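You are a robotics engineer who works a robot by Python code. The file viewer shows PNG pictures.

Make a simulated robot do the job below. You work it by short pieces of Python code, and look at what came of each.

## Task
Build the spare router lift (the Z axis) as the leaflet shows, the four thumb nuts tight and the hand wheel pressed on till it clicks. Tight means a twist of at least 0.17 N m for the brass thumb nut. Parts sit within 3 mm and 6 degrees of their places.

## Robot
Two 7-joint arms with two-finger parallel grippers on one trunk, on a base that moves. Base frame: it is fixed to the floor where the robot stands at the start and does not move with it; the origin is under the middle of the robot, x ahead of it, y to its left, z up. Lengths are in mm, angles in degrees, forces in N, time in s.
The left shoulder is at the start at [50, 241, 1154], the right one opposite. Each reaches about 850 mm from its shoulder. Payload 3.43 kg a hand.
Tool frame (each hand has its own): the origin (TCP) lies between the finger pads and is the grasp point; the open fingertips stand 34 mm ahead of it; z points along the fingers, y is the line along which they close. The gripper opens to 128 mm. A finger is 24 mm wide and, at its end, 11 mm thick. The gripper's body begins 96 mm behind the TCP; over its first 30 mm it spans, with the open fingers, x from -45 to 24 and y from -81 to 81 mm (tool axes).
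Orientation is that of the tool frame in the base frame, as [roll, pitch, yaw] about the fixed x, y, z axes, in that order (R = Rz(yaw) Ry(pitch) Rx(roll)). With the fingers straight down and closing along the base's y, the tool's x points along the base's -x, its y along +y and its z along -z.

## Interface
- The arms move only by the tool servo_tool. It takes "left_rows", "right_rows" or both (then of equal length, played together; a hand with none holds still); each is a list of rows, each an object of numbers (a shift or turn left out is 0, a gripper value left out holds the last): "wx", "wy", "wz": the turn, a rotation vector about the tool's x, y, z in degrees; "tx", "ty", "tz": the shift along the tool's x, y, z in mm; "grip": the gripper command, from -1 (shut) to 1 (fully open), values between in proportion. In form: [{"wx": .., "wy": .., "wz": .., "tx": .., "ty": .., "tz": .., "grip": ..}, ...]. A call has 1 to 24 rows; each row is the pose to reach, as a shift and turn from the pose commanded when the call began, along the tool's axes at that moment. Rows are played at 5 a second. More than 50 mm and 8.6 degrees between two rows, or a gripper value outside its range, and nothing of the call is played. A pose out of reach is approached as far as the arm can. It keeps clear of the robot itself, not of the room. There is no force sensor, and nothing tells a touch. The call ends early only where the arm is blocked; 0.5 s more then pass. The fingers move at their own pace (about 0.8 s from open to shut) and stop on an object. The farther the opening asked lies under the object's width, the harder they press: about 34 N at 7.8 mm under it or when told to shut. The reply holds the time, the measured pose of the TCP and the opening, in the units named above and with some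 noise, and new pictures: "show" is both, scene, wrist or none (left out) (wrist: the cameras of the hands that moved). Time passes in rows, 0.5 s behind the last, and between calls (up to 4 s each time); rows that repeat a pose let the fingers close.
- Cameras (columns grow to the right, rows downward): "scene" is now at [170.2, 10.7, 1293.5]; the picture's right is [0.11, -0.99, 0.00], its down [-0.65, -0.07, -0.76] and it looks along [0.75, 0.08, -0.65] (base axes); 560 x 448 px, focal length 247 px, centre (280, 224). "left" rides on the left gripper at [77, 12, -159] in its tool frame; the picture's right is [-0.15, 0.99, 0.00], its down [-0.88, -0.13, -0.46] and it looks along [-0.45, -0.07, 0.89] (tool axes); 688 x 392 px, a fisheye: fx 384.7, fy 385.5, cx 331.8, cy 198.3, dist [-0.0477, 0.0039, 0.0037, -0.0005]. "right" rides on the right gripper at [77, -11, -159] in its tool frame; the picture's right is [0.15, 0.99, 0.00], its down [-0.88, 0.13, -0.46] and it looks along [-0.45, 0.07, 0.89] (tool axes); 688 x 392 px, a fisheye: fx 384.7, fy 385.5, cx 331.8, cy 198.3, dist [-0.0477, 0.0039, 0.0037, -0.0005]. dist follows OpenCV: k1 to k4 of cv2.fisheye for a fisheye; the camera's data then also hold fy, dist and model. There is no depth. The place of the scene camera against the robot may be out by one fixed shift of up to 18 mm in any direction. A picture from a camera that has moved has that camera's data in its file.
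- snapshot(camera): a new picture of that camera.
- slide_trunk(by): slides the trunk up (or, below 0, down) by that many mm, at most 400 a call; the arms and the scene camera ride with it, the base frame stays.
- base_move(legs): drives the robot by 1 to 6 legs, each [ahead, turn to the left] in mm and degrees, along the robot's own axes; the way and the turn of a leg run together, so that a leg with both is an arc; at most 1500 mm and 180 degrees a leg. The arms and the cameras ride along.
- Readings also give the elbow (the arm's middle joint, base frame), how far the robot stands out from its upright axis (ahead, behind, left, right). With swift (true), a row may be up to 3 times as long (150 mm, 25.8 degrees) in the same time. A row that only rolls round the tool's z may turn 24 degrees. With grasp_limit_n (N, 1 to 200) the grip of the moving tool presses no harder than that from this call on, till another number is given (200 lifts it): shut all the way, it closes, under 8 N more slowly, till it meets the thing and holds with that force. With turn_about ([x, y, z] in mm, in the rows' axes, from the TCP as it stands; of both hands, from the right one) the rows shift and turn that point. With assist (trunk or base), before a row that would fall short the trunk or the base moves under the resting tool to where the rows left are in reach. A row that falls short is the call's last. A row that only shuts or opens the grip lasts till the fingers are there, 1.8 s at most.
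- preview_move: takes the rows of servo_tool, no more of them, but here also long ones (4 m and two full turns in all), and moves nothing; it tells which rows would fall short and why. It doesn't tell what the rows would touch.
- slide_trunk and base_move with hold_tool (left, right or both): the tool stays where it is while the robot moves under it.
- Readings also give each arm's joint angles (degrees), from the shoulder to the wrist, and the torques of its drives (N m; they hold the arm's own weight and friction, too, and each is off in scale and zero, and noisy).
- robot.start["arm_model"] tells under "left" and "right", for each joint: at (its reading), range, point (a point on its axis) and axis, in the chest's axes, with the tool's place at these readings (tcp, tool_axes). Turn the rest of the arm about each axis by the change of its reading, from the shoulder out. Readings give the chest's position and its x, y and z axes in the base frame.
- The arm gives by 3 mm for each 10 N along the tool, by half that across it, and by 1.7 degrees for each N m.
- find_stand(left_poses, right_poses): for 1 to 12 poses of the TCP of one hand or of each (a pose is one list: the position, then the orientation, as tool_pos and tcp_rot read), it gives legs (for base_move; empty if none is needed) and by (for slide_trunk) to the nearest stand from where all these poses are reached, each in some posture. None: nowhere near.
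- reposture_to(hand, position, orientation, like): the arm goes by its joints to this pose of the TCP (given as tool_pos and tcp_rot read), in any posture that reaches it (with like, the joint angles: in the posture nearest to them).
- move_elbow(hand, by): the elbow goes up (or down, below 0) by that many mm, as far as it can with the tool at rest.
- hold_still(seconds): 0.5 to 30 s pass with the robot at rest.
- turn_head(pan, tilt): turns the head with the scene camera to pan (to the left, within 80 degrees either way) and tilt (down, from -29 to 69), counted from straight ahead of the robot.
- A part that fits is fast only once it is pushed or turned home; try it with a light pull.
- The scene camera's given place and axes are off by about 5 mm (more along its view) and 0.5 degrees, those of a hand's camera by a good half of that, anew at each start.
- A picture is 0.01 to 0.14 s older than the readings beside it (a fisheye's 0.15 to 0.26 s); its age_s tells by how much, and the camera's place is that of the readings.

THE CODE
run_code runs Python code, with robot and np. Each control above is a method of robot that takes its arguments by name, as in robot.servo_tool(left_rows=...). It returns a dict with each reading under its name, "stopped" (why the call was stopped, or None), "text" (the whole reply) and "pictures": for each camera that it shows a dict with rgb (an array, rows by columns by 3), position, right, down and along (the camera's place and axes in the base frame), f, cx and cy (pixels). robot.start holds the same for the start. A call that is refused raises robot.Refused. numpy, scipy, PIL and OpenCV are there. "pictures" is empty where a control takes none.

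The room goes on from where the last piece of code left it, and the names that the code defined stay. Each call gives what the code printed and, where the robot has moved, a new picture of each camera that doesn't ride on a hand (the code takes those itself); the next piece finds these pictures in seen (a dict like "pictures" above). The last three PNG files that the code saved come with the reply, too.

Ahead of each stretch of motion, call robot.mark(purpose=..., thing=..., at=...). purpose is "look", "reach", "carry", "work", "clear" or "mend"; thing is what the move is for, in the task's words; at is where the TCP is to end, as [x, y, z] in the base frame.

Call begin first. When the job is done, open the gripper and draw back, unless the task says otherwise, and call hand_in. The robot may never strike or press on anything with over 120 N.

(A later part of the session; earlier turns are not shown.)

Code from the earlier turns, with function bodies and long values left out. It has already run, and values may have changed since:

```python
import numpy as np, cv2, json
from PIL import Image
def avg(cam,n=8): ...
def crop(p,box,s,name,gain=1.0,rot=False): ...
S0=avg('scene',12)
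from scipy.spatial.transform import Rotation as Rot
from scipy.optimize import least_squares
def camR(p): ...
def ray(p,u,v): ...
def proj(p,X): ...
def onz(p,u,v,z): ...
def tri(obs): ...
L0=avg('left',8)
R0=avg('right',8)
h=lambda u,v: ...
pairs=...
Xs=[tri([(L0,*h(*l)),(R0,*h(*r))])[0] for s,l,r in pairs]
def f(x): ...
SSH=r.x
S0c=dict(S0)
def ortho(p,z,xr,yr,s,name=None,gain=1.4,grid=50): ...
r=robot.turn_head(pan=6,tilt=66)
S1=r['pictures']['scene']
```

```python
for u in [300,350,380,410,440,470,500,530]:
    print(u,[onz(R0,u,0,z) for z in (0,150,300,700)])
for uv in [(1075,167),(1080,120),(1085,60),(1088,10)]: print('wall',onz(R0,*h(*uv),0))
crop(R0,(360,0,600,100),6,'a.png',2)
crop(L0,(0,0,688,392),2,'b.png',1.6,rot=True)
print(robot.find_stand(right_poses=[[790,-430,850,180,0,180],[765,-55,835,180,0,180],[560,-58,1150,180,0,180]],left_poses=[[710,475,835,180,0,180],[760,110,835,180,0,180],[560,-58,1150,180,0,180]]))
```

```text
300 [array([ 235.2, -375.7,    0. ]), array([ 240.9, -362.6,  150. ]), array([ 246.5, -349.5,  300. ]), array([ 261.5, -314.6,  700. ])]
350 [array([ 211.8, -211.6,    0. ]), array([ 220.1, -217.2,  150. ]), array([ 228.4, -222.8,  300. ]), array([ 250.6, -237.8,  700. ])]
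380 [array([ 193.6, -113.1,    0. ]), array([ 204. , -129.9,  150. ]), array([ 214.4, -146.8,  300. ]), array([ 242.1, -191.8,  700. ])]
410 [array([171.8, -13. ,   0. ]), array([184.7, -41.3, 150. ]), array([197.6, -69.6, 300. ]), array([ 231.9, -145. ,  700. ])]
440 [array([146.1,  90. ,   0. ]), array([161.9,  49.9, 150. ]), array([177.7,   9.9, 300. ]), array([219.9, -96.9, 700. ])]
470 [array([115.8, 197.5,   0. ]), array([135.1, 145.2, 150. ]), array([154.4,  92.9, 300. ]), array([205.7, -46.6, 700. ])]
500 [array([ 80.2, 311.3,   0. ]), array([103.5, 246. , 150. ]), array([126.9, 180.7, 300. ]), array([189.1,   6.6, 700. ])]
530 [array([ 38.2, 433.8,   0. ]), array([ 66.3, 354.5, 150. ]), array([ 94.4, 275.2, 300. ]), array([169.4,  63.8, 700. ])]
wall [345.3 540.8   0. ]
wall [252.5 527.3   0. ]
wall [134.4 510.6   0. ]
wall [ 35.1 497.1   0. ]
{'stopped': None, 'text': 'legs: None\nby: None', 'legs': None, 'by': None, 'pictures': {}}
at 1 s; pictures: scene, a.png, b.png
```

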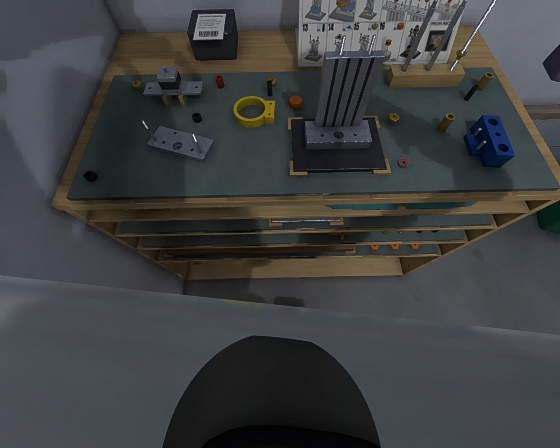

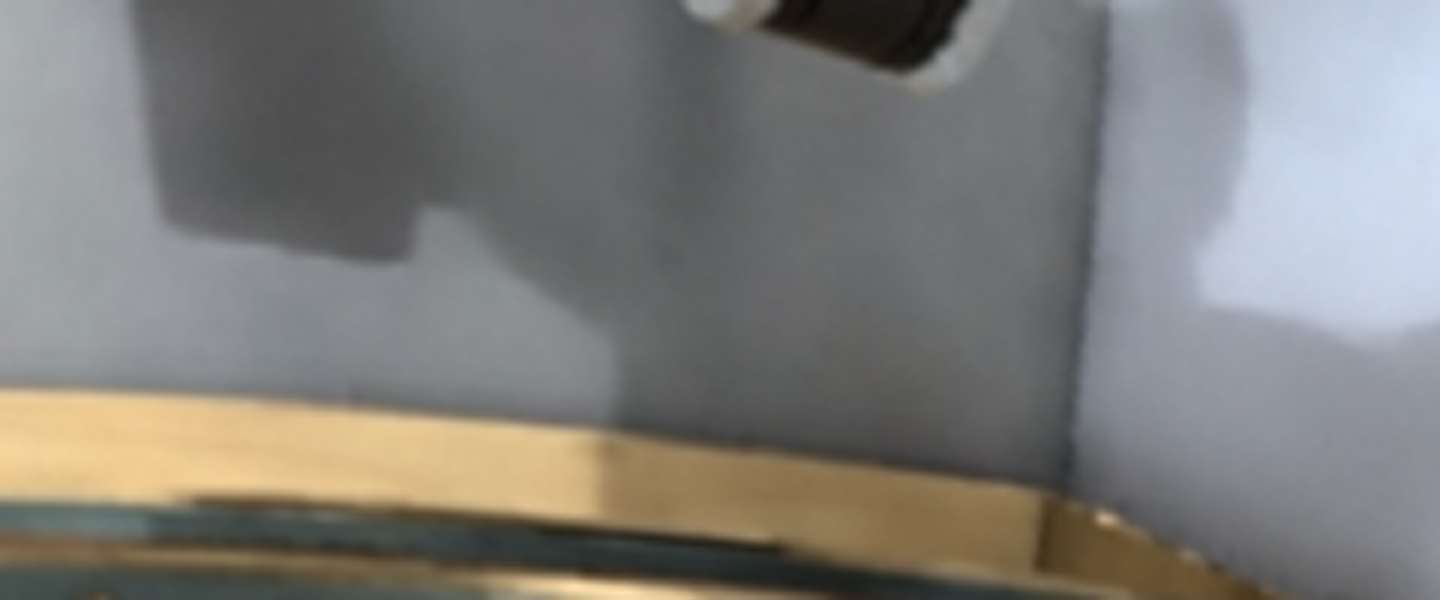

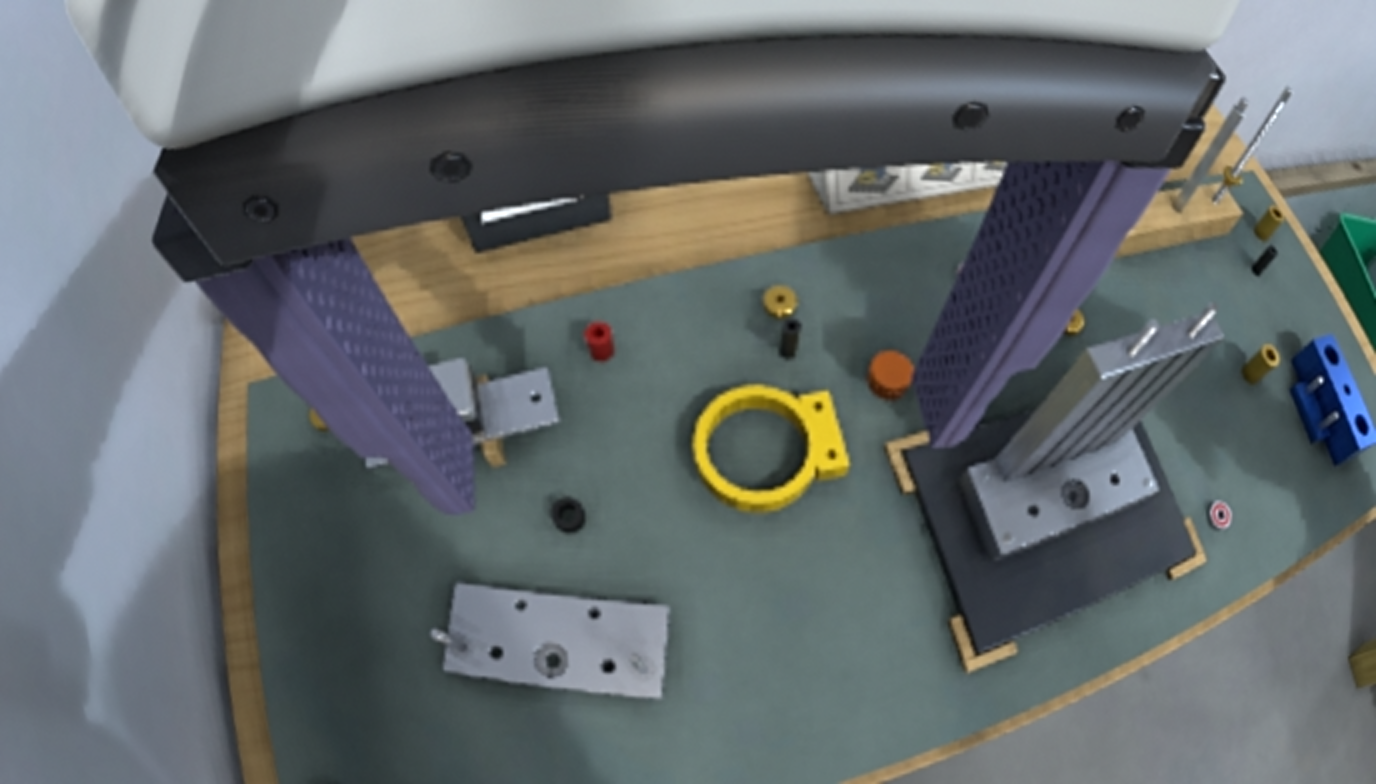

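```python
AM=robot.start['arm_model']
def fk(hand,q,full=False):
    m=AM[hand];R=np.eye(3);t=np.zeros(3);pts=[]
    for i in range(7):
        a=np.array(m['axis'][i]);a=a/np.linalg.norm(a);p=np.array(m['point'][i])
        pts.append(R@p+t)
        th=np.radians(q[i]-m['at'][i]);K=np.array([[0,-a[2],a[1]],[a[2],0,-a[0]],[-a[1],a[0],0]])
        Ri=np.eye(3)+np.sin(th)*K+(1-np.cos(th))*K@K
        t=R@(p-Ri@p)+t;R=R@Ri
    T=R@np.array(m['tcp'])+t;Rt=R@np.array(m['tool_axes']).T
    return (T,Rt,np.array(pts)) if full else (T,Rt)
def ik(hand,pos,Rt,chest,q0,w=0.02):
    cp,cR=chest
    pl=cR.T@(np.asarray(pos,float)-cp);Rl=cR.T@Rt
    lo,hi=np.array(AM[hand]['range']).T
    q0=np.clip(q0,lo+1.1,hi-1.1)
    def f(q):
        T,R=fk(hand,q)
        return np.r_[T-pl,Rot.from_matrix(R@Rl.T).as_rotvec()*300,(q-q0)*w]
    r=least_squares(f,q0,bounds=(lo+1,hi-1),max_nfev=60)
    return r.x,np.linalg.norm(r.fun[:6]),cR@fk(hand,r.x,True)[2][3]+cp
def Rz(a): return Rot.from_euler('z',a,degrees=True).as_matrix()
def Ry(a): return Rot.from_euler('y',a,degrees=True).as_matrix()
def Rx(a): return Rot.from_euler('x',a,degrees=True).as_matrix()
RD=np.diag([-1.,1,-1])
def TR(yaw,tilt=0):  # fingers down, camera on the near side; tilt>0: fingers point ahead
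    return Rz(yaw)@Ry(-tilt)@RD
print(TR(0,30))
# heights
for n,s,l in [('studR',(717,394),(166,470)),('studL',(668,394),(223,457)),('colFL',(640,420),(275,407)),('screw',(903,324),(89,693)),('rod2',(853,334),(133,682))]:
    print(n,tri([(S0c,*h(*s)),(L0,*h(*l))]))
c7=Rz(7)
for u0,v0,zc in [(190,-100,1231),(170,-100,1231)]:
  chest=(c7@np.array([u0,v0,zc]),c7)
  print(u0,v0,zc)
  for hand,n,p,t in [('right','b1',(490,-272,835),20),('right','pocket',(530,-126,870),20),('right','screw',(765,-445,1130),0),('right','asm',(547,-126,1230),0),('right','bush',(732,-523,850),30),('right','b2',(753,-148,835),0),('left','nut',(757,381,835),0),('left','collar',(450,416,830),30),('left','asm',(547,-126,1230),0),('left','asm',(530,-90,870),30)]:
    q,e,el=ik(hand,c7@np.array(p),TR(7,t),chest,np.array(AM[hand]['at']))
    print(hand,n,q,round(e,1),c7.T@el)
```

```text
[[-0.9  0.   0.5]
 [ 0.   1.   0. ]
 [-0.5  0.  -0.9]]
studR (array([ 592.1,  -76.4, 1013. ]), [array([-0.1,  0.1]), array([-0.2,  0.2])])
studL (array([ 586.8,  -29.1, 1014.7]), [array([ 0.5, -0.5]), array([ 0.8, -1.1])])
colFL (array([576.1,  -4.4, 988.6]), [array([ 0.6, -0.6]), array([ 1. , -1.2])])
screw (array([ 809.5, -345.5,  991.9]), [array([-0.7,  0.9]), array([-0.7,  1. ])])
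rod2 (array([ 802.3, -285.9,  978.3]), [array([-0.6,  0.8]), array([-0.7,  1. ])])
190 -100 1231
right b1 [  64.1   49.  -110.8  138.7 -152.4   81.8  -79. ] 0.0 [ 432.7 -562.7 1129.7]
right pocket [  73.6   16.7 -105.1  122.  -132.9   89.   -69.5] 0.0 [ 528.6 -411.9 1140.6]
right screw [ 106.4   39.5  -94.1   58.4  -82.5  102.  -160.7] 0.0 [ 482.  -523.  1300.8]
right asm [121.2  17.  -82.5  94.8 -58.1 102.6 -96.5] 0.0 [ 497.1 -412.6 1390. ]
right bush [  76.1   68.4 -104.7   92.2 -118.2   37.2 -139.6] 0.0 [ 367.1 -622.2 1194.3]
right b2 [  78.2    3.9 -102.7   49.3  -90.3   72.1 -133.2] 0.0 [ 543.1 -342.6 1163.2]
left nut [  76.2   48.8  -97.9   54.   -90.    68.1 -171. ] 30.2 [ 452.3  361.2 1176.1]
left collar [  89.   120.4 -131.3  117.6 -117.9   23.4 -170.9] 0.0 [  95.7  416.  1220.3]
left asm [120.1   7.5 -81.1  87.  -60.1 103.  -94.6] 0.0 [ 506.7  161.8 1389. ]
left asm [  70.6   11.3 -108.6  122.6 -145.1   96.2  -63.3] 0.0 [ 528.1  183.1 1122.6]
170 -100 1231
right b1 [  65.6   48.9 -109.3  135.9 -149.4   79.6  -81.6] 0.0 [ 415.8 -562.3 1134.8]
right pocket [  74.6   17.4 -104.5  119.1 -131.7   86.7  -72.6] 0.0 [ 509.3 -415.6 1145.9]
right screw [ 106.    34.7  -95.1   49.4  -82.6  101.6 -165.1] 0.0 [ 476.4 -501.1 1302.9]
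right asm [120.2  16.1 -83.   90.9 -60.  103.6 -99.8] 0.0 [ 481.  -408.1 1385.5]
right bush [  76.1   65.2 -103.9   87.4 -115.    37.2 -142.7] 0.0 [ 362.2 -614.4 1190.8]
right b2 [  77.6   -0.7 -102.7   38.5  -88.1   72.6 -139.7] 0.0 [ 521.6 -318.  1160.3]
left nut [  76.6   45.9  -98.2   50.4  -90.    67.7 -171. ] 39.2 [ 442.9  350.1 1174.8]
left collar [  90.5  116.9 -131.5  116.3 -119.2   24.4 -167.3] 0.0 [  93.   424.3 1216.7]
left asm [118.9   6.7 -81.3  83.  -62.1 104.2 -97.8] 0.0 [ 490.1  157.5 1383.6]
left asm [  68.5   13.3 -105.1  120.2 -146.2   95.3  -68.7] 0.0 [ 502.9  193.8 1113.9]
at 1 s; pictures: none, as the robot has not moved
```

```python
robot.mark(purpose='reach',thing='stand square at the bench, in reach of all router lift parts',at=[590,-280,1154])
r=robot.base_move(legs=[[0,-48],[218,55]])
print(r['text'])
r=robot.turn_head(pan=0,tilt=55)
ST=r
S2=avg('scene',8);L2=avg('left',6);R2=avg('right',6)
print({k:v for k,v in S2.items() if k!='rgb'})
crop(S2,(0,0,560,448),2.5,'a.png',1.3)
crop(L2,(0,0,688,392),2,'b.png',1.4,rot=True)
crop(R2,(0,0,688,392),2,'c.png',1.4,rot=True)
```

```text
clock: 10.1
left_tool_pos: [683.0, 47.2, 1134.2]
left_tcp_rot: [-179.9, 0.0, 172.0]
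left_gripper_width: 127.8
left_joint angles: [111.9, 29.2, -85.3, 69.8, -76.6, 110.7, -136.1]
left_joint torques: [14.23, 0.05, 5.48, -0.03, 0.2, -0.04, 0.09]
left_elbow: [491.9, 257.3, 1259.5]
right_tool_pos: [459.0, -372.6, 1156.3]
right_tcp_rot: [180.0, 0.0, 171.9]
right_gripper_width: 127.8
right_joint angles: [119.5, 53.6, -80.1, 107.6, -60.8, 115.3, -117.8]
right_joint torques: [9.43, -3.82, 4.17, -1.58, 0.03, 0.04, -0.07]
right_elbow: [290.8, -581.3, 1251.0]
trunk travel left (down, up): [-325.0, 76.0]
robot x, y, heading: [134.7, -71.7, -8.3]
stands out: [572.0, 280.0, 440.0, 545.0]
chest position: [135.4, -73.7, 1153.7]
chest axes: [[0.9901, -0.1401, 0.0], [0.1401, 0.9901, 0.0], [0.0, 0.0, 1.0]]
head pan, tilt: [5.9, 66.0]
stopped in leg 2: the robot was blocked (the scanner: something stands in the base's way); the commanded pose is now the measured one
{'position': array([ 289. ,  -95.1, 1270.3]), 'right': array([-0.1, -1. ,  0. ]), 'down': array([-0.8,  0.1, -0.6]), 'along': array([ 0.6, -0.1, -0.8]), 'f': 246.6, 'cx': 280.0, 'cy': 224.0, 'age_s': 0.043}
at 11 s; pictures: scene, a.png, b.png, c.png
```

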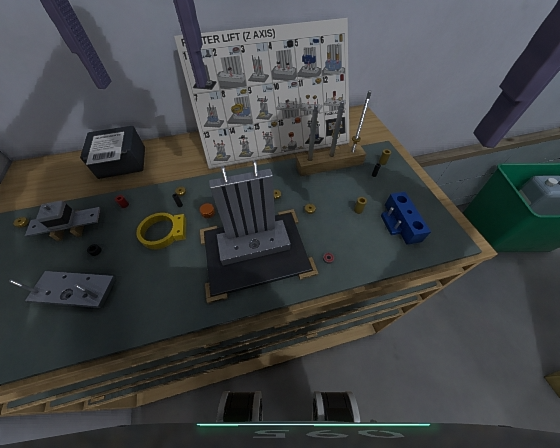

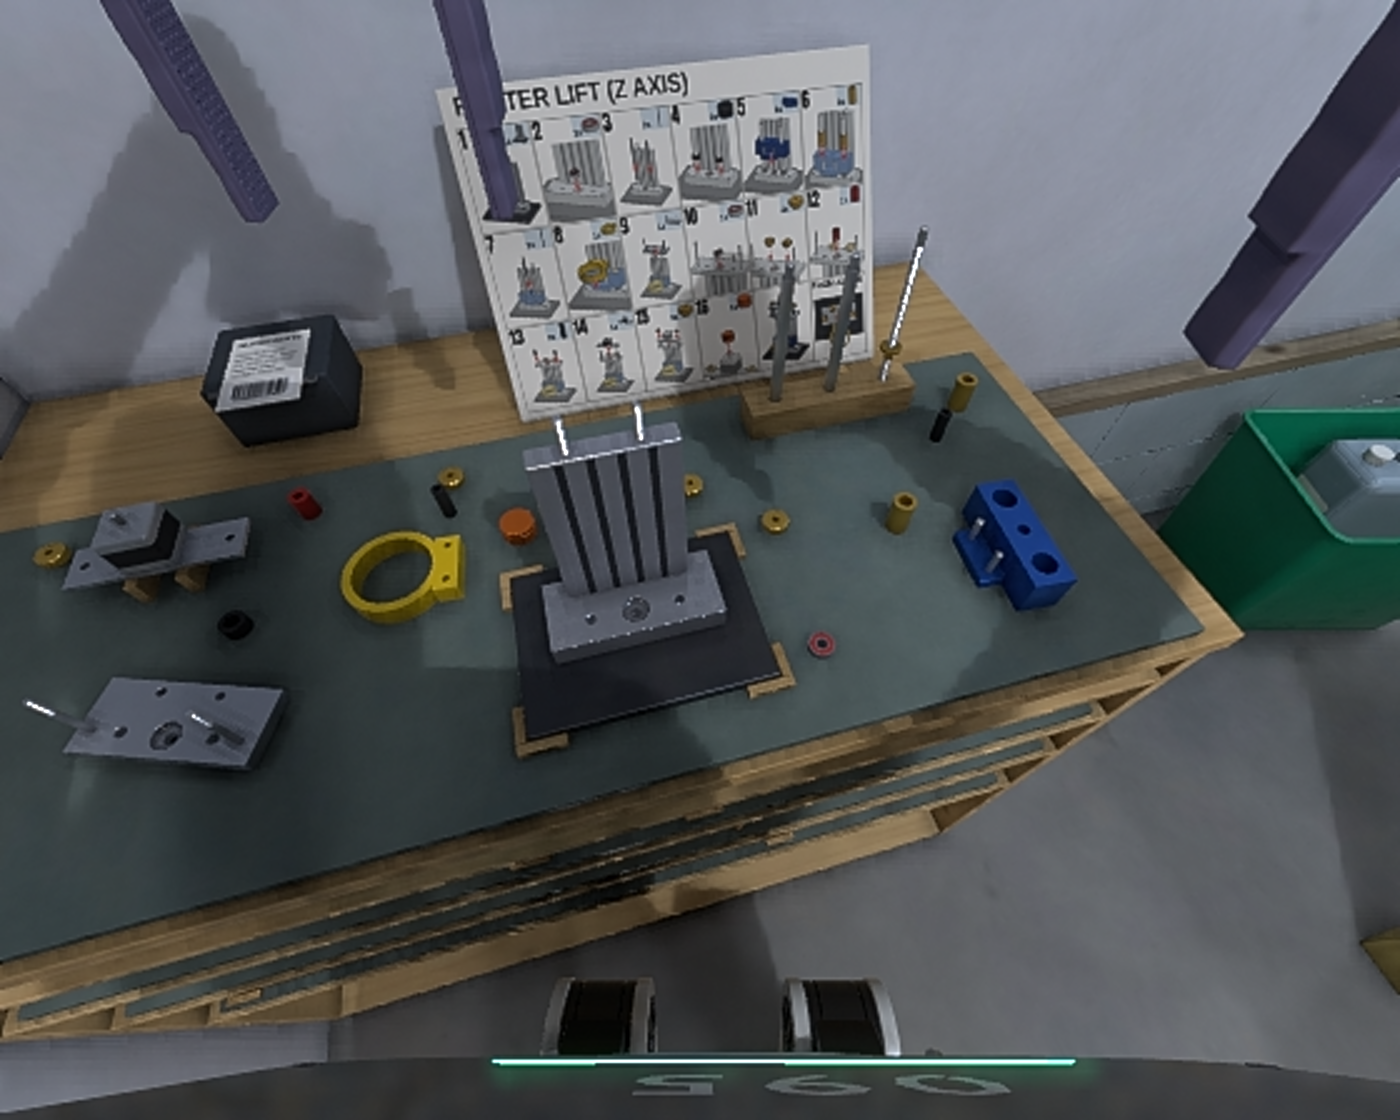

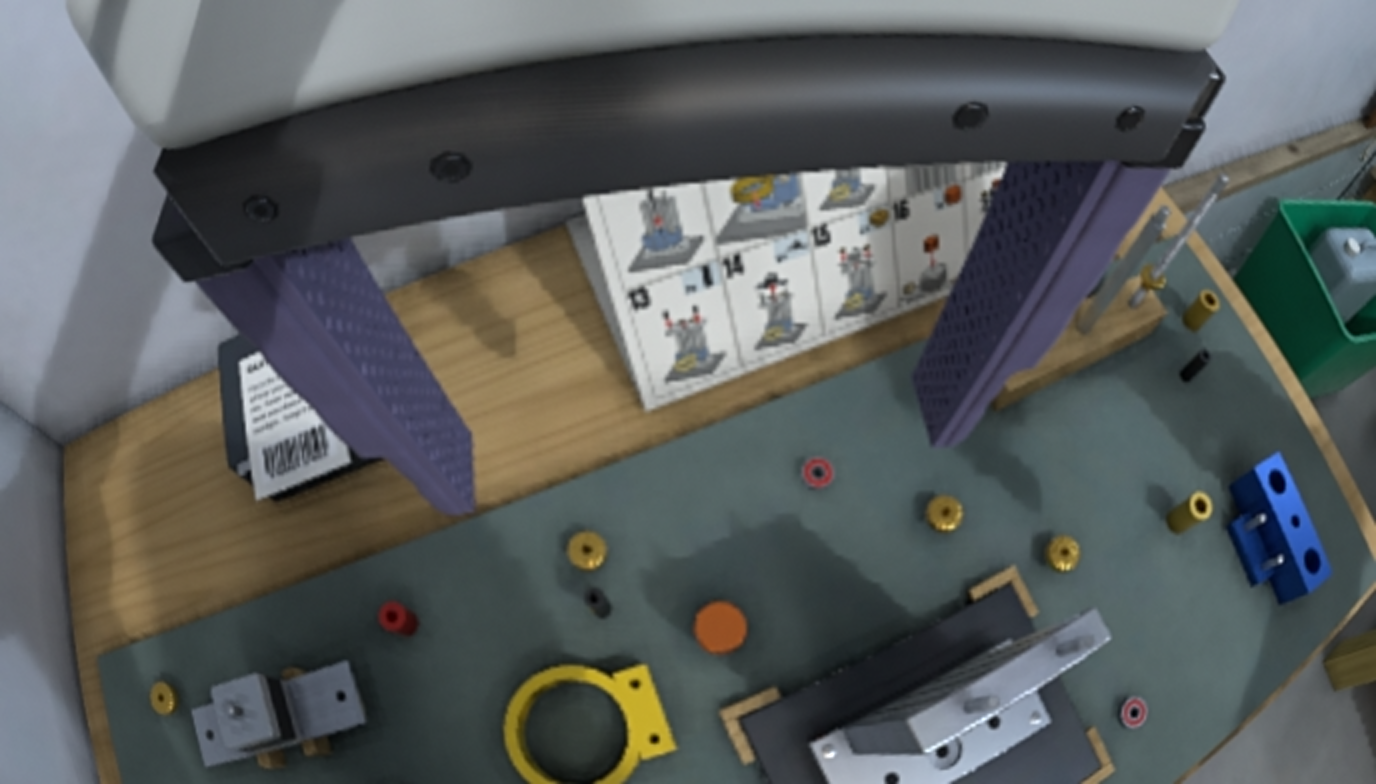

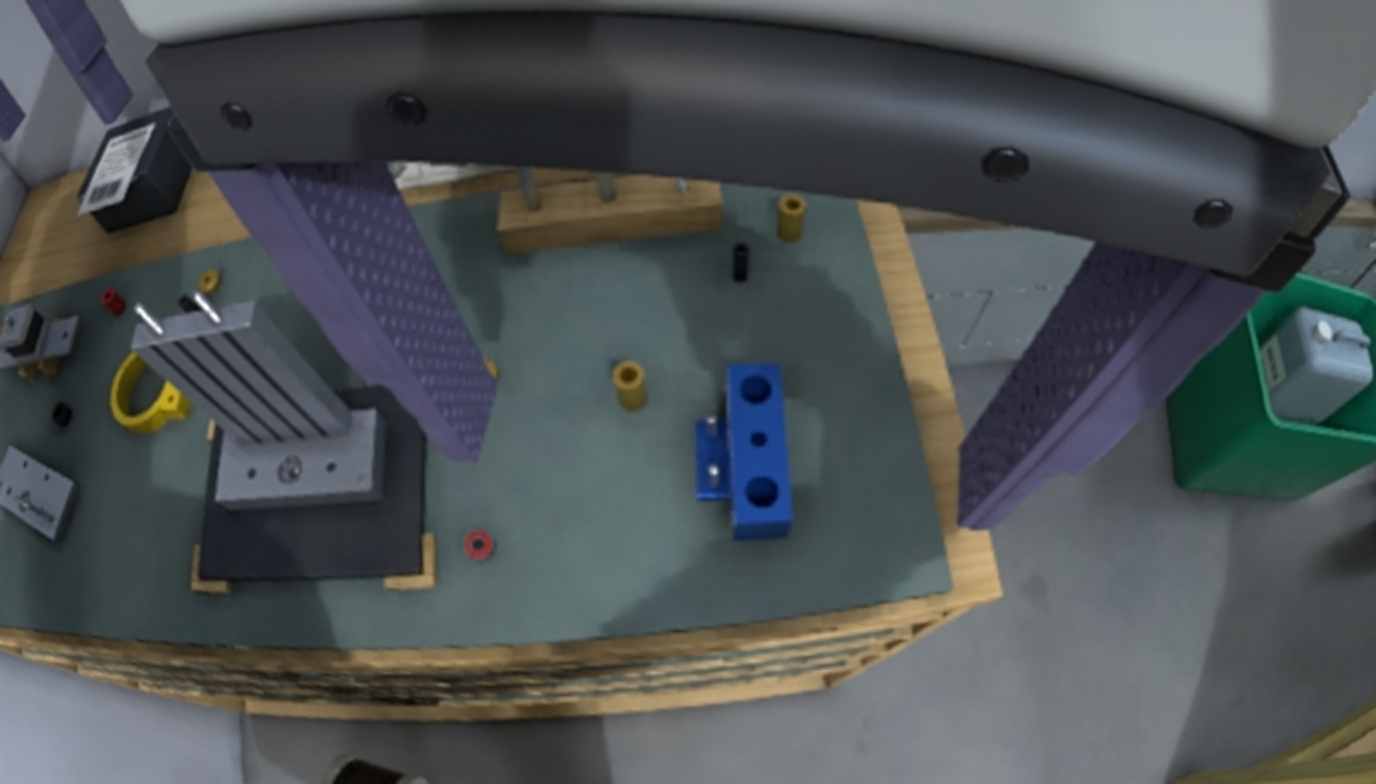

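```python
robot.mark(purpose='reach',thing='stand square at the bench, in reach of all router lift parts',at=[570,-275,1154])
r=robot.base_move(legs=[[0,15.3],[45,0]])
print(r['text'])
ST=r
S3=avg('scene',10);L3=avg('left',6);R3=avg('right',6)
print({k:v for k,v in S3.items() if k!='rgb'})
crop(S3,(0,0,560,448),2.5,'a.png',1.3)
```

```text
clock: 14.2
left_tool_pos: [631.2, 187.3, 1133.4]
left_tcp_rot: [-179.9, -0.1, -172.7]
left_gripper_width: 127.8
left_joint angles: [111.9, 29.2, -85.3, 69.8, -76.6, 110.8, -136.1]
left_joint torques: [14.19, 0.08, 5.37, -0.38, 0.21, -0.12, 0.11]
left_elbow: [395.8, 337.0, 1261.3]
right_tool_pos: [527.4, -275.7, 1155.1]
right_tcp_rot: [180.0, 0.0, -172.7]
right_gripper_width: 127.8
right_joint angles: [119.4, 53.7, -80.0, 107.6, -60.8, 115.3, -117.8]
right_joint torques: [9.47, -3.85, 4.12, -1.66, 0.05, 0.02, -0.08]
right_elbow: [414.9, -523.7, 1253.1]
trunk travel left (down, up): [-325.0, 76.0]
robot x, y, heading: [139.5, -75.9, 7.4]
stands out: [572.0, 280.0, 440.0, 545.0]
chest position: [135.4, -73.7, 1153.7]
chest axes: [[0.992, 0.1262, 0.0], [-0.1262, 0.992, 0.0], [0.0, 0.0, 1.0]]
head pan, tilt: [0.0, 55.1]
stopped in leg 2: the robot was blocked (the scanner: something stands in the base's way); the commanded pose is now the measured one
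{'position': array([ 289.3,  -53.9, 1270.3]), 'right': array([ 0.1, -1. ,  0. ]), 'down': array([-0.8, -0.1, -0.6]), 'along': array([ 0.6,  0.1, -0.8]), 'f': 246.6, 'cx': 280.0, 'cy': 224.0, 'age_s': 0.022}
at 14 s; pictures: scene, a.png
```

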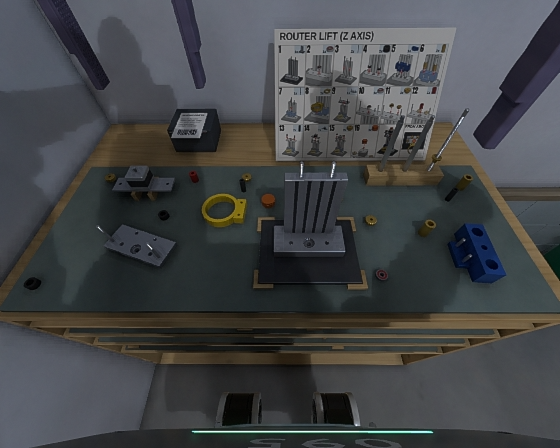

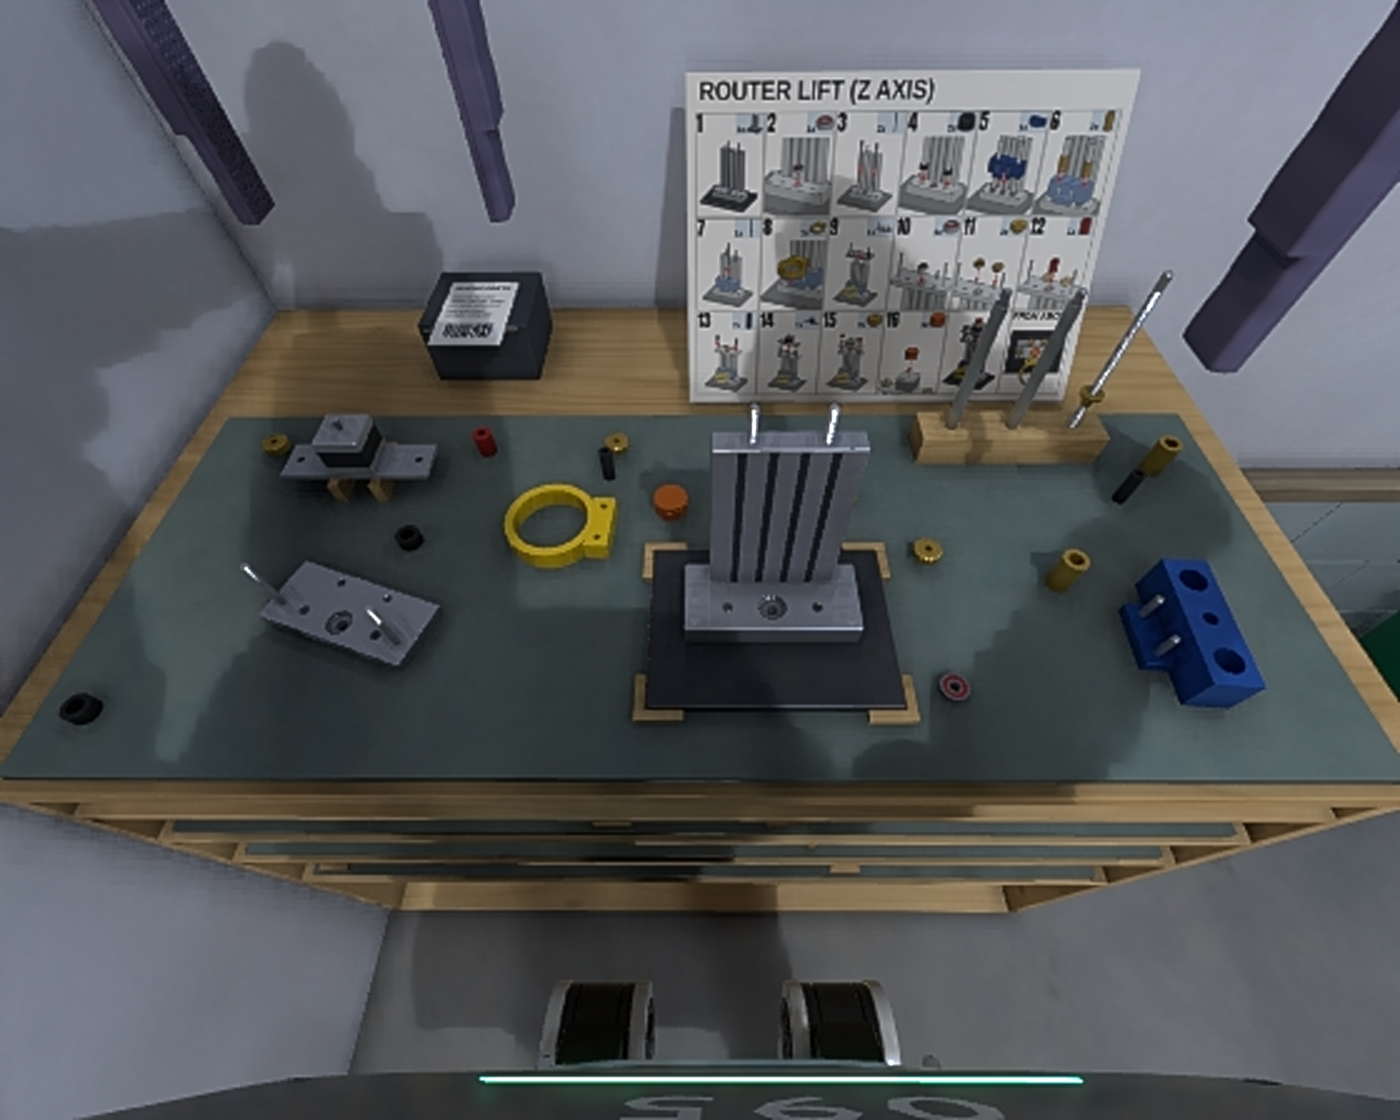

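```python
WA=7.25;RW=Rz(WA)   # base = RW @ W
def toW(p):
    q=dict(p)
    for k in ['position','right','down','along']: q[k]=RW.T@np.array(p[k])
    return q
def rect(p,O,a,b,w,hh,s,name,gain=1.3):
    U,V=np.meshgrid(np.arange(0,w,1/s),np.arange(0,hh,1/s))
    X=O+U[...,None]*a+V[...,None]*b
    uv=proj(p,X).astype(np.float32)
    im=cv2.remap(p['rgb'].astype(np.float32),uv[...,0],uv[...,1],cv2.INTER_LANCZOS4)
    im=np.clip(im*gain,0,255).astype(np.uint8)
    if name: Image.fromarray(im).save(name)
    return im
S3=toW(S3);L3=toW(L3);R3=toW(R3)
S3c=dict(S3);S3c['position']=S3['position']+SSH
g=lambda u,v:(u/2.5-.3,v/2.5-.3)
cs=[g(686,73),g(1140,69),g(690,402),g(1064,400)]
def f(x):
    O=x[:3];a=Rz(x[3])@np.array([0,-1,0]);b=Rz(x[3])@np.array([-np.sin(x[4]),0,-np.cos(x[4])])
    P=[O,O+a*x[5],O+b*x[6],O+a*x[5]+b*x[6]]
    return np.r_[np.concatenate([proj(S3c,X)-c for X,c in zip(P,cs)]),(P[2][2]-797)]
x=least_squares(f,[900,-50,1080,0,.3,420,297]).x;print(x,np.degrees(x[4]))
LF=(x[:3],Rz(x[3])@np.array([0,-1,0]),Rz(x[3])@np.array([-np.sin(x[4]),0,-np.cos(x[4])]),x[5],x[6])
rect(S3c,*LF,3.5,'a.png',1.5)
```

```text
[ 987.1  -52.9 1057.5    0.7    0.5  426.4  303.5] 30.88179339485979
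at 14 s; pictures: a.png
```

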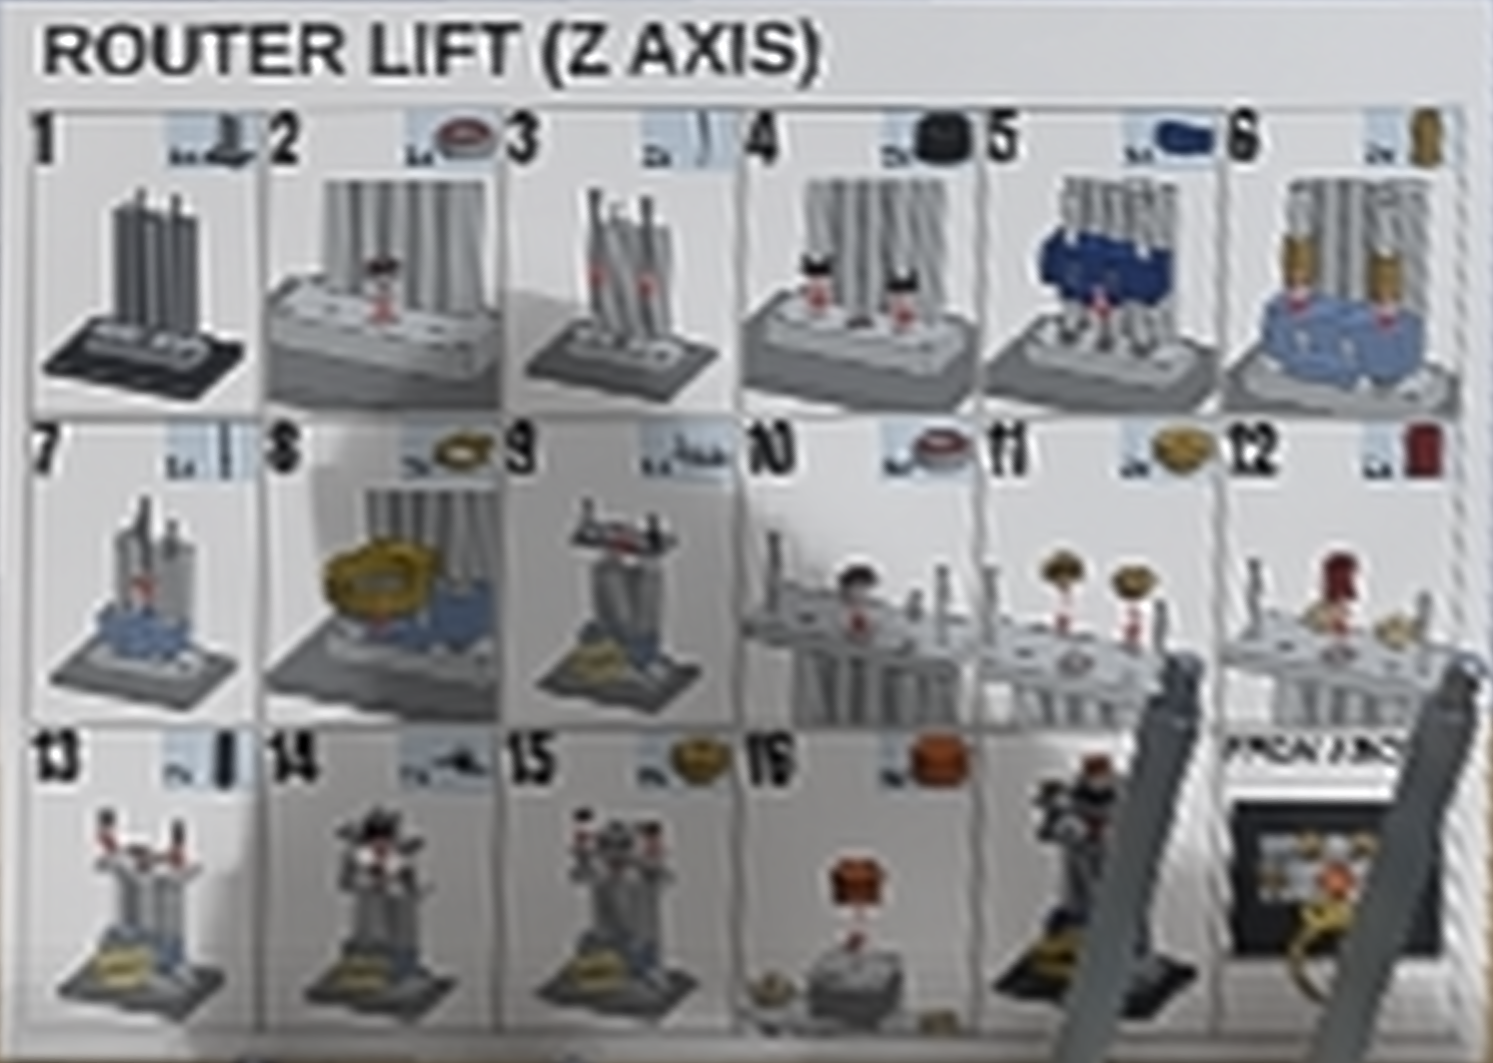

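```python
from scipy.spatial.transform import Slerp
from scipy.interpolate import CubicSpline, PchipInterpolator
np.set_printoptions(precision=2,suppress=True,linewidth=170)
def meas(hand,r=None):
    r=r or ST
    return RW.T@np.array(r[hand+'_tool_pos']),RW.T@Rot.from_euler('xyz',r[hand+'_tcp_rot'],degrees=True).as_matrix()
CMD={hh:list(meas(hh)) for hh in ['left','right']};GR={'left':128.,'right':128.}
def chestW():
    return RW.T@np.array(ST['chest position']),RW.T@np.array(ST['chest axes']).T
def rv(R): return np.degrees(Rot.from_matrix(R).as_rotvec())
def mark(purpose,thing,at): robot.mark(purpose=purpose,thing=thing,at=[float(round(v,1)) for v in RW@np.array(at,float)])
def plan(hand,wps,v=40.,w=7.5,rad=35.,nmin=1):
    """wps: list of (pos,R or None,grip mm or None); rounded corners, eased speed; v mm/row, w deg/row"""
    P=[CMD[hand][0]];Rs=[CMD[hand][1]];G=[GR[hand]]
    for wp in wps:
        wp=list(wp)+[None]*(3-len(wp))
        P.append(np.array(wp[0],float));Rs.append(Rs[-1] if wp[1] is None else wp[1]);G.append(G[-1] if wp[2] is None else wp[2])
    P=np.array(P);n=len(P)
    d=np.array([max(np.linalg.norm(P[i+1]-P[i])/v,np.linalg.norm(rv(Rs[i+1]@Rs[i].T))/w,1e-3) for i in range(n-1)])
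    s=np.r_[0,np.cumsum(d)];T=s[-1]
    sl=Slerp(s,Rot.from_matrix(Rs))
    def pos(t):
        p=np.array([np.interp(t,s,P[:,k]) for k in range(3)])
        for i in range(1,n-1):
            b=min(rad/v,d[i-1]/2,d[i]/2)
            if abs(t-s[i])<b:
                a0=P[i]-(P[i]-P[i-1])*b/d[i-1];a1=P[i]+(P[i+1]-P[i])*b/d[i];x=(t-s[i]+b)/(2*b)
                p=(1-x)**2*a0+2*x*(1-x)*P[i]+x*x*a1
        return p
    acc=min(2.,T);N=max(int(np.ceil(T+acc)),nmin) if T>0.5 else nmin
    tt=np.linspace(0,1,2001);fr=min(.5,acc/(T+acc));sp=np.minimum(1,np.minimum(tt,1-tt)/fr+1e-6);cs=np.cumsum(sp);cs=(cs-cs[0])/(cs[-1]-cs[0])
    ts=np.clip(np.interp(np.arange(1,N+1)/N,tt,cs)*T,0,T)
    return [(pos(t),sl(t).as_matrix(),float(np.interp(t,s,G))) for t in ts]
def torows(hand,poses):
    p0,R0_=CMD[hand];rows=[]
    for p,R,gmm in poses:
        t=R0_.T@(p-p0);wv=rv(R0_.T@R)
        rows.append(dict(tx=float(t[0]),ty=float(t[1]),tz=float(t[2]),wx=float(wv[0]),wy=float(wv[1]),wz=float(wv[2]),grip=float(np.clip(gmm/64-1,-1,1))))
    return rows
def report(hand):
    p,R=meas(hand)
    print(hand,'t%.1f'%ST['clock'],'pos',p,'err',p-CMD[hand][0],'rot',rv(R@CMD[hand][1].T),'w',ST[hand+'_gripper_width'],'q',np.round(ST[hand+'_joint angles']).astype(int).tolist(),'elb',np.round(RW.T@np.array(ST[hand+'_elbow'])).astype(int).tolist(),'chz',ST['chest position'][2])
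LOG=[]
def play(pl,quiet=False,**kw):
    """pl: dict hand-> poses"""
    global ST
    N=max(len(v) for v in pl.values())
    pl={k:list(v)+[v[-1]]*(N-len(v)) for k,v in pl.items()}
    nc=int(np.ceil(N/24));per=int(np.ceil(N/nc))
    for i in range(0,N,per):
        a={k+'_rows':torows(k,v[i:i+per]) for k,v in pl.items()}
        ST=robot.servo_tool(**a,**kw)
        for k,v in pl.items():
            last=v[i:i+per][-1];CMD[k]=[last[0].copy(),last[1].copy()];GR[k]=last[2]
            LOG.append((k,ST['clock'],CMD[k][0],CMD[k][1],*meas(k),ST[k+'_joint angles'],ST[k+'_joint torques']))
        extra=[l for l in ST['text'].split('\n') if l.split(':')[0] not in ST]
        if extra: print('NOTE',extra)
        if ST['stopped']:
            print('STOPPED',ST['stopped'])
            for k in pl: report(k);CMD[k]=list(meas(k))
            raise RuntimeError('stopped')
    if not quiet:
        for k in pl: report(k)
def go(hand,*wps,v=40.,w=7.5,rad=35.,nmin=1,hold=0,quiet=False,**kw):
    ps=plan(hand,wps,v,w,rad,nmin);play({hand:ps+[ps[-1]]*hold},quiet,**kw)
def grip(hand,mm,quiet=False,**kw): play({hand:[(CMD[hand][0],CMD[hand][1],mm)]},quiet,**kw)
def check(hand,*wps,**kw):
    ps=plan(hand,wps,**kw);ps2=ps[::-1][::int(np.ceil(len(ps)/24))][::-1]
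    print(len(ps),'rows:',robot.preview_move(**{hand+'_rows':torows(hand,ps2)})['text'])
def shot(hand,n=4):
    p=toW(avg(hand,n))
    if hand!='scene':
        p['hand']=hand;p['T']=meas(hand);p['w']=ST[hand+'_gripper_width'];p['cmd']=(CMD[hand][0].copy(),CMD[hand][1].copy())
    return p
L3=shot('left',8);R3=shot('right',8)
def overlay(p,pts,box,s,name=None,gain=1.5,rot=True,lines=(),ticks=10):
    x0,y0,x1,y1=[int(round(b)) for b in box]
    a=p['rgb'].astype(np.float32)
    M=np.array([[s,0,-x0*s+(s-1)/2],[0,s,-y0*s+(s-1)/2]],float);W_,H_=int((x1-x0)*s),int((y1-y0)*s)
    if rot: M=np.array([[-1,0],[0,-1]])@M+np.array([[0,0,W_-1],[0,0,H_-1]])
    im=np.clip(cv2.warpAffine(a,M,(W_,H_),flags=cv2.INTER_CUBIC)*gain,0,255).astype(np.uint8).copy()
    tf=lambda uv:np.atleast_2d(uv)@M[:,:2].T+M[:,2]
    for uv in pts:
        for q in tf(uv): cv2.circle(im,(int(q[0]*16),int(q[1]*16)),20,(0,255,0),-1,cv2.LINE_AA,4)
    for uv in lines: cv2.polylines(im,[(tf(uv)*16).astype(np.int32)],False,(255,0,255),1,cv2.LINE_AA,4)
    if ticks:
        for u in range((x0//ticks+1)*ticks,x1,ticks):
            q=int(tf([u,y0])[0][0]);cv2.line(im,(q,0),(q,6),(255,255,0),1)
            if (u//ticks)%2==0: cv2.putText(im,str(u),(q-12,18),0,.38,(255,255,0),1)
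        for v_ in range((y0//ticks+1)*ticks,y1,ticks):
            q=int(tf([x0,v_])[0][1]);cv2.line(im,(0,q),(6,q),(255,255,0),1)
            if (v_//ticks)%2==0: cv2.putText(im,str(v_),(8,q+4),0,.38,(255,255,0),1)
    if name: Image.fromarray(im).save(name)
    return im
def tile(ims,name,cols=None):
    cols=cols or len(ims);H_=max(i.shape[0] for i in ims);W_=max(i.shape[1] for i in ims);rows=int(np.ceil(len(ims)/cols))
    o=np.zeros((rows*(H_+4),cols*(W_+4),3),np.uint8)
    for k,i in enumerate(ims): o[(k//cols)*(H_+4):(k//cols)*(H_+4)+i.shape[0],(k%cols)*(W_+4):(k%cols)*(W_+4)+i.shape[1]]=i
    Image.fromarray(o).save(name)
ims=[]
for p in (L3,R3):
    T,R=p['T'];print(R.T@(p['position']-T),R.T@camR(p))
    for sg in (1,-1):
        c=np.array([[12,sg*64,-20],[12,sg*64,34],[-12,sg*64,34],[-12,sg*64,-20]]);c2=np.array([[12,sg*64,34],[12,sg*75,34],[12,sg*75,0]])
        uv=proj(p,c@R.T+T);m=uv[1:3].mean(0)
        ims.append(overlay(p,[],(m[0]-45,m[1]-35,m[0]+45,m[1]+35),6,lines=[uv,proj(p,c2@R.T+T)],gain=2))
tile(ims,'a.png',2)
```

```text
[  76.07   12.46 -159.49] [[-0.15 -0.88 -0.45]
 [ 0.99 -0.13 -0.06]
 [-0.   -0.46  0.89]]
[  78.76  -11.99 -159.4 ] [[ 0.14 -0.88 -0.45]
 [ 0.99  0.13  0.07]
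 [-0.   -0.46  0.89]]
at 14 s; pictures: a.png
```

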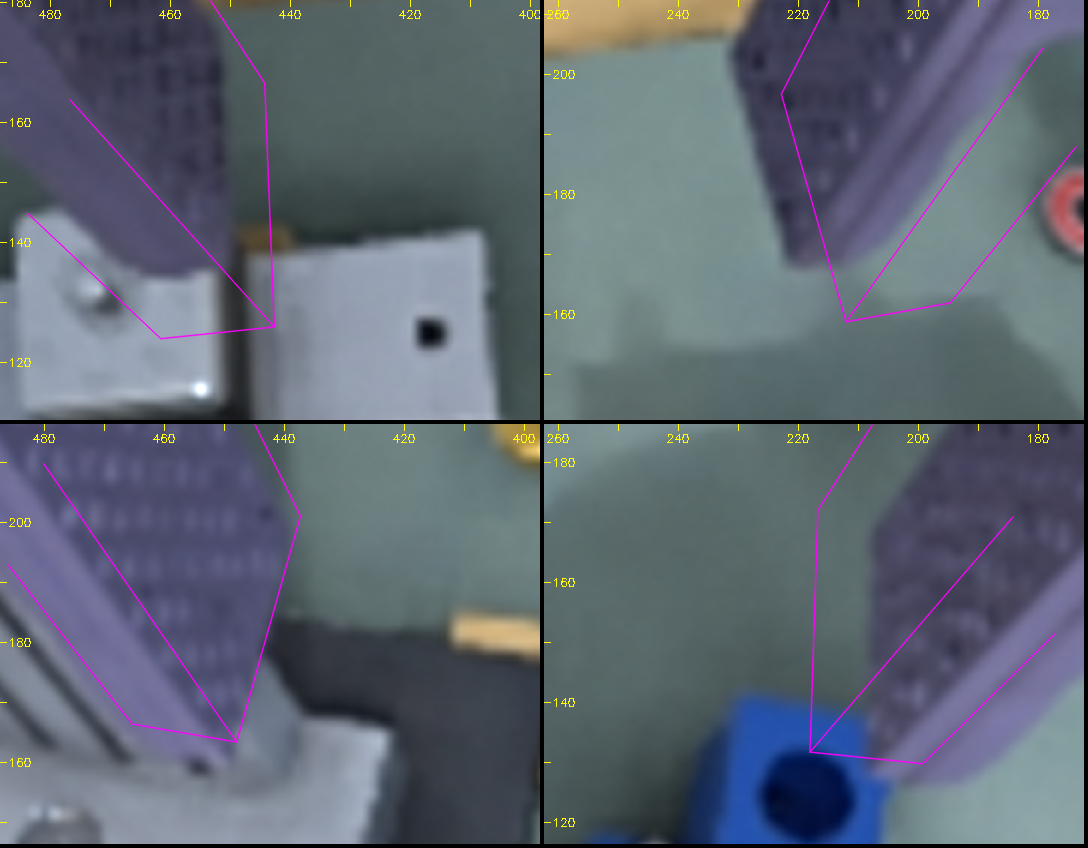

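```python
from scipy.ndimage import map_coordinates, gaussian_filter
# nominal mounts (camera in tool frame), from the start pictures and the arm model
MOUNT={}
for hh,p in (('left',L0),('right',R0)):
    Rt=np.array(AM[hh]['tool_axes']).T;u_,s_,vt=np.linalg.svd(Rt);Rt=u_@vt
    MOUNT[hh]=(np.array([77,12,-159.]) if hh=='left' else np.array([77,-11,-159.]),Rt.T@camR(p))
def toolpose(p):
    t,R=MOUNT[p['hand']];Rt=camR(p)@R.T;return p['position']-Rt@t,Rt
HE={'left':np.zeros(6),'right':np.zeros(6),'scene':np.r_[SSH,0,0,0]}
def cal(p,he=None):
    hand=p.get('hand','scene');he=(he or HE)[hand];q=dict(p)
    if hand=='scene':
        R=camR(p)@Rot.from_rotvec(np.radians(he[3:])).as_matrix();q['position']=p['position']+he[:3]
    else:
        if 'tp' not in p: p['tp']=toolpose(p)
        T,Rt=p['tp'];q['tp']=p['tp']
        R=Rt@Rot.from_rotvec(np.radians(he[3:])).as_matrix()@MOUNT[hand][1];q['position']=T+Rt@(MOUNT[hand][0]+he[:3])
    q['right'],q['down'],q['along']=R.T;q['R']=R
    return q
def camR(p):
    if 'R' in p: return p['R']
    R=np.stack([p['right'],p['down'],p['along']],1);u,s,vt=np.linalg.svd(R);return u@vt
def crays(p,uv):
    uv=np.atleast_2d(uv)
    if p.get('model')=='fisheye':
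        x=(uv[:,0]-p['cx'])/p['f'];y=(uv[:,1]-p['cy'])/p['fy'];rd=np.maximum(np.hypot(x,y),1e-9);k=p['dist'];t=rd
        for i in range(12): t=rd/(1+k[0]*t**2+k[1]*t**4+k[2]*t**6+k[3]*t**8)
        return np.stack([np.sin(t)*x/rd,np.sin(t)*y/rd,np.cos(t)],1)
    d=np.stack([(uv[:,0]-p['cx'])/p['f'],(uv[:,1]-p['cy'])/p['f'],np.ones(len(uv))],1);return d/np.linalg.norm(d,axis=1)[:,None]
def circ(c,r,n=48,a0=0,a1=360):
    a=np.radians(np.linspace(a0,a1,n));return np.asarray(c[:3],float)+r*np.stack([np.cos(a),np.sin(a),0*a],1)
def edges(p,uv,nrm,rng=3.,sig=None,wts=None):
    if 'sm' not in p: p['sm']=np.stack([gaussian_filter(p['rgb'][...,k].astype(np.float32),.6) for k in range(3)],-1)
    s=np.arange(-rng-1,rng+1.01,.25);Q=uv[:,None,:]+s[None,:,None]*nrm[:,None,:]
    I=np.stack([map_coordinates(p['sm'][...,k],[Q[...,1],Q[...,0]],order=3,mode='nearest',prefilter=False) for k in range(3)],-1)
    D=(I[:,4:]-I[:,:-4]);ss=s[2:-2]
    G=np.linalg.norm(D,axis=2) if wts is None else np.maximum(D@np.array(wts,float),0)
    lm=np.zeros_like(G,bool);lm[:,1:-1]=(G[:,1:-1]>=G[:,:-2])&(G[:,1:-1]>=G[:,2:])
    sc=G*lm*np.exp(-ss**2/(2*(sig or rng*.8)**2));i=np.clip(sc.argmax(1),1,len(ss)-2);k=np.arange(len(uv))
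    a,b,c=G[k,i-1],G[k,i],G[k,i+1];off=ss[i]+.25*np.clip((a-c)/(2*(a-2*b+c)-1e-9),-1,1)
    ok=(sc.max(1)>0)&(uv[:,0]>3)&(uv[:,1]>3)&(uv[:,0]<p['rgb'].shape[1]-4)&(uv[:,1]<p['rgb'].shape[0]-4)
    return uv+off[:,None]*nrm,b*ok
def cedges(p,c,r,rng=3.,n=40,a0=0,a1=351,wts=None,thr=4):
    q=cal(p);uv=proj(q,circ(c,r,n,a0,a1));t=proj(q,circ(c,r,n,a0+1,a1+1))-uv;t/=np.linalg.norm(t,axis=1)[:,None]
    nr=np.stack([t[:,1],-t[:,0]],1);nr*=np.sign(np.sum(nr*(uv-proj(q,c[:3])),1))[:,None]
    e,gm=edges(p,uv,nr,rng,wts=wts);return e[gm>thr],gm[gm>thr]
def cres(q,d,c,r):
    """signed px distance of camera rays d from the horizontal circle"""
    D=d@camR(q).T;t=(c[2]-q['position'][2])/D[:,2];X=q['position']+D*t[:,None];v=X[:,:2]-c[:2];rho=np.linalg.norm(v,axis=1)
    tg=np.stack([-v[:,1],v[:,0],0*rho],1)/rho[:,None];n=np.cross(D,tg);n/=np.linalg.norm(n,axis=1)[:,None]
    return (rho-r)*np.abs(np.sum(n[:,:2]*v,1)/rho)*q['f']/t
def fitc(ps,c,r,fixz=False,fixr=False,rngs=(4,2.5,1.5),show=None,**kw):
    x=np.r_[c[:3],r].astype(float)
    for rng in rngs:
        E=[cedges(p,x[:3],x[3],rng,**kw) for p in ps];ds=[crays(p,e[0]) for p,e in zip(ps,E)];qs=[cal(p) for p in ps]
        def f(y): return np.r_[np.concatenate([cres(q,d,y[:3],y[3])*np.minimum(1,e[1]/15) for q,d,e in zip(qs,ds,E)]),(y[2]-c[2])*(100 if fixz else .02),(y[3]-r)*(100 if fixr else .05)]
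        o=least_squares(f,x,loss='soft_l1',f_scale=.3);x=o.x
    if show is not None:
        for p,q,e in zip(ps,qs,E):
            uv=proj(q,circ(x[:3],x[3]));m=uv.mean(0);hw=max(np.abs(uv-m).max()*1.7,10)
            show.append(overlay(p,[],(m[0]-hw,m[1]-hw,m[0]+hw,m[1]+hw),110/hw,lines=[uv],ticks=0,rot='hand' in p))
    return x,np.median(np.abs(o.fun[:-2])),E
L0w=toW(L0);R0w=toW(R0);L2w=toW(L2);R2w=toW(R2);S0w=toW(S0);S1w=toW(S1);S2w=toW(S2)
for p in (L0w,L2w): p['hand']='left'
for p in (R0w,R2w): p['hand']='right'
for p in (L3,R3): print(toolpose(p)[0]-p['T'][0],rv(toolpose(p)[1]@p['T'][1].T))
ortho(cal(L3),800,(400,850),(-560,480),1.4,'a.png');ortho(cal(R3),800,(400,850),(-560,480),1.4,'b.png')
```

```text
[1.18 0.9  0.58] [ 0.14 -0.09  0.05]
[-1.71 -0.87  0.43] [ 0.13 -0.   -0.19]
at 14 s; pictures: a.png, b.png
```

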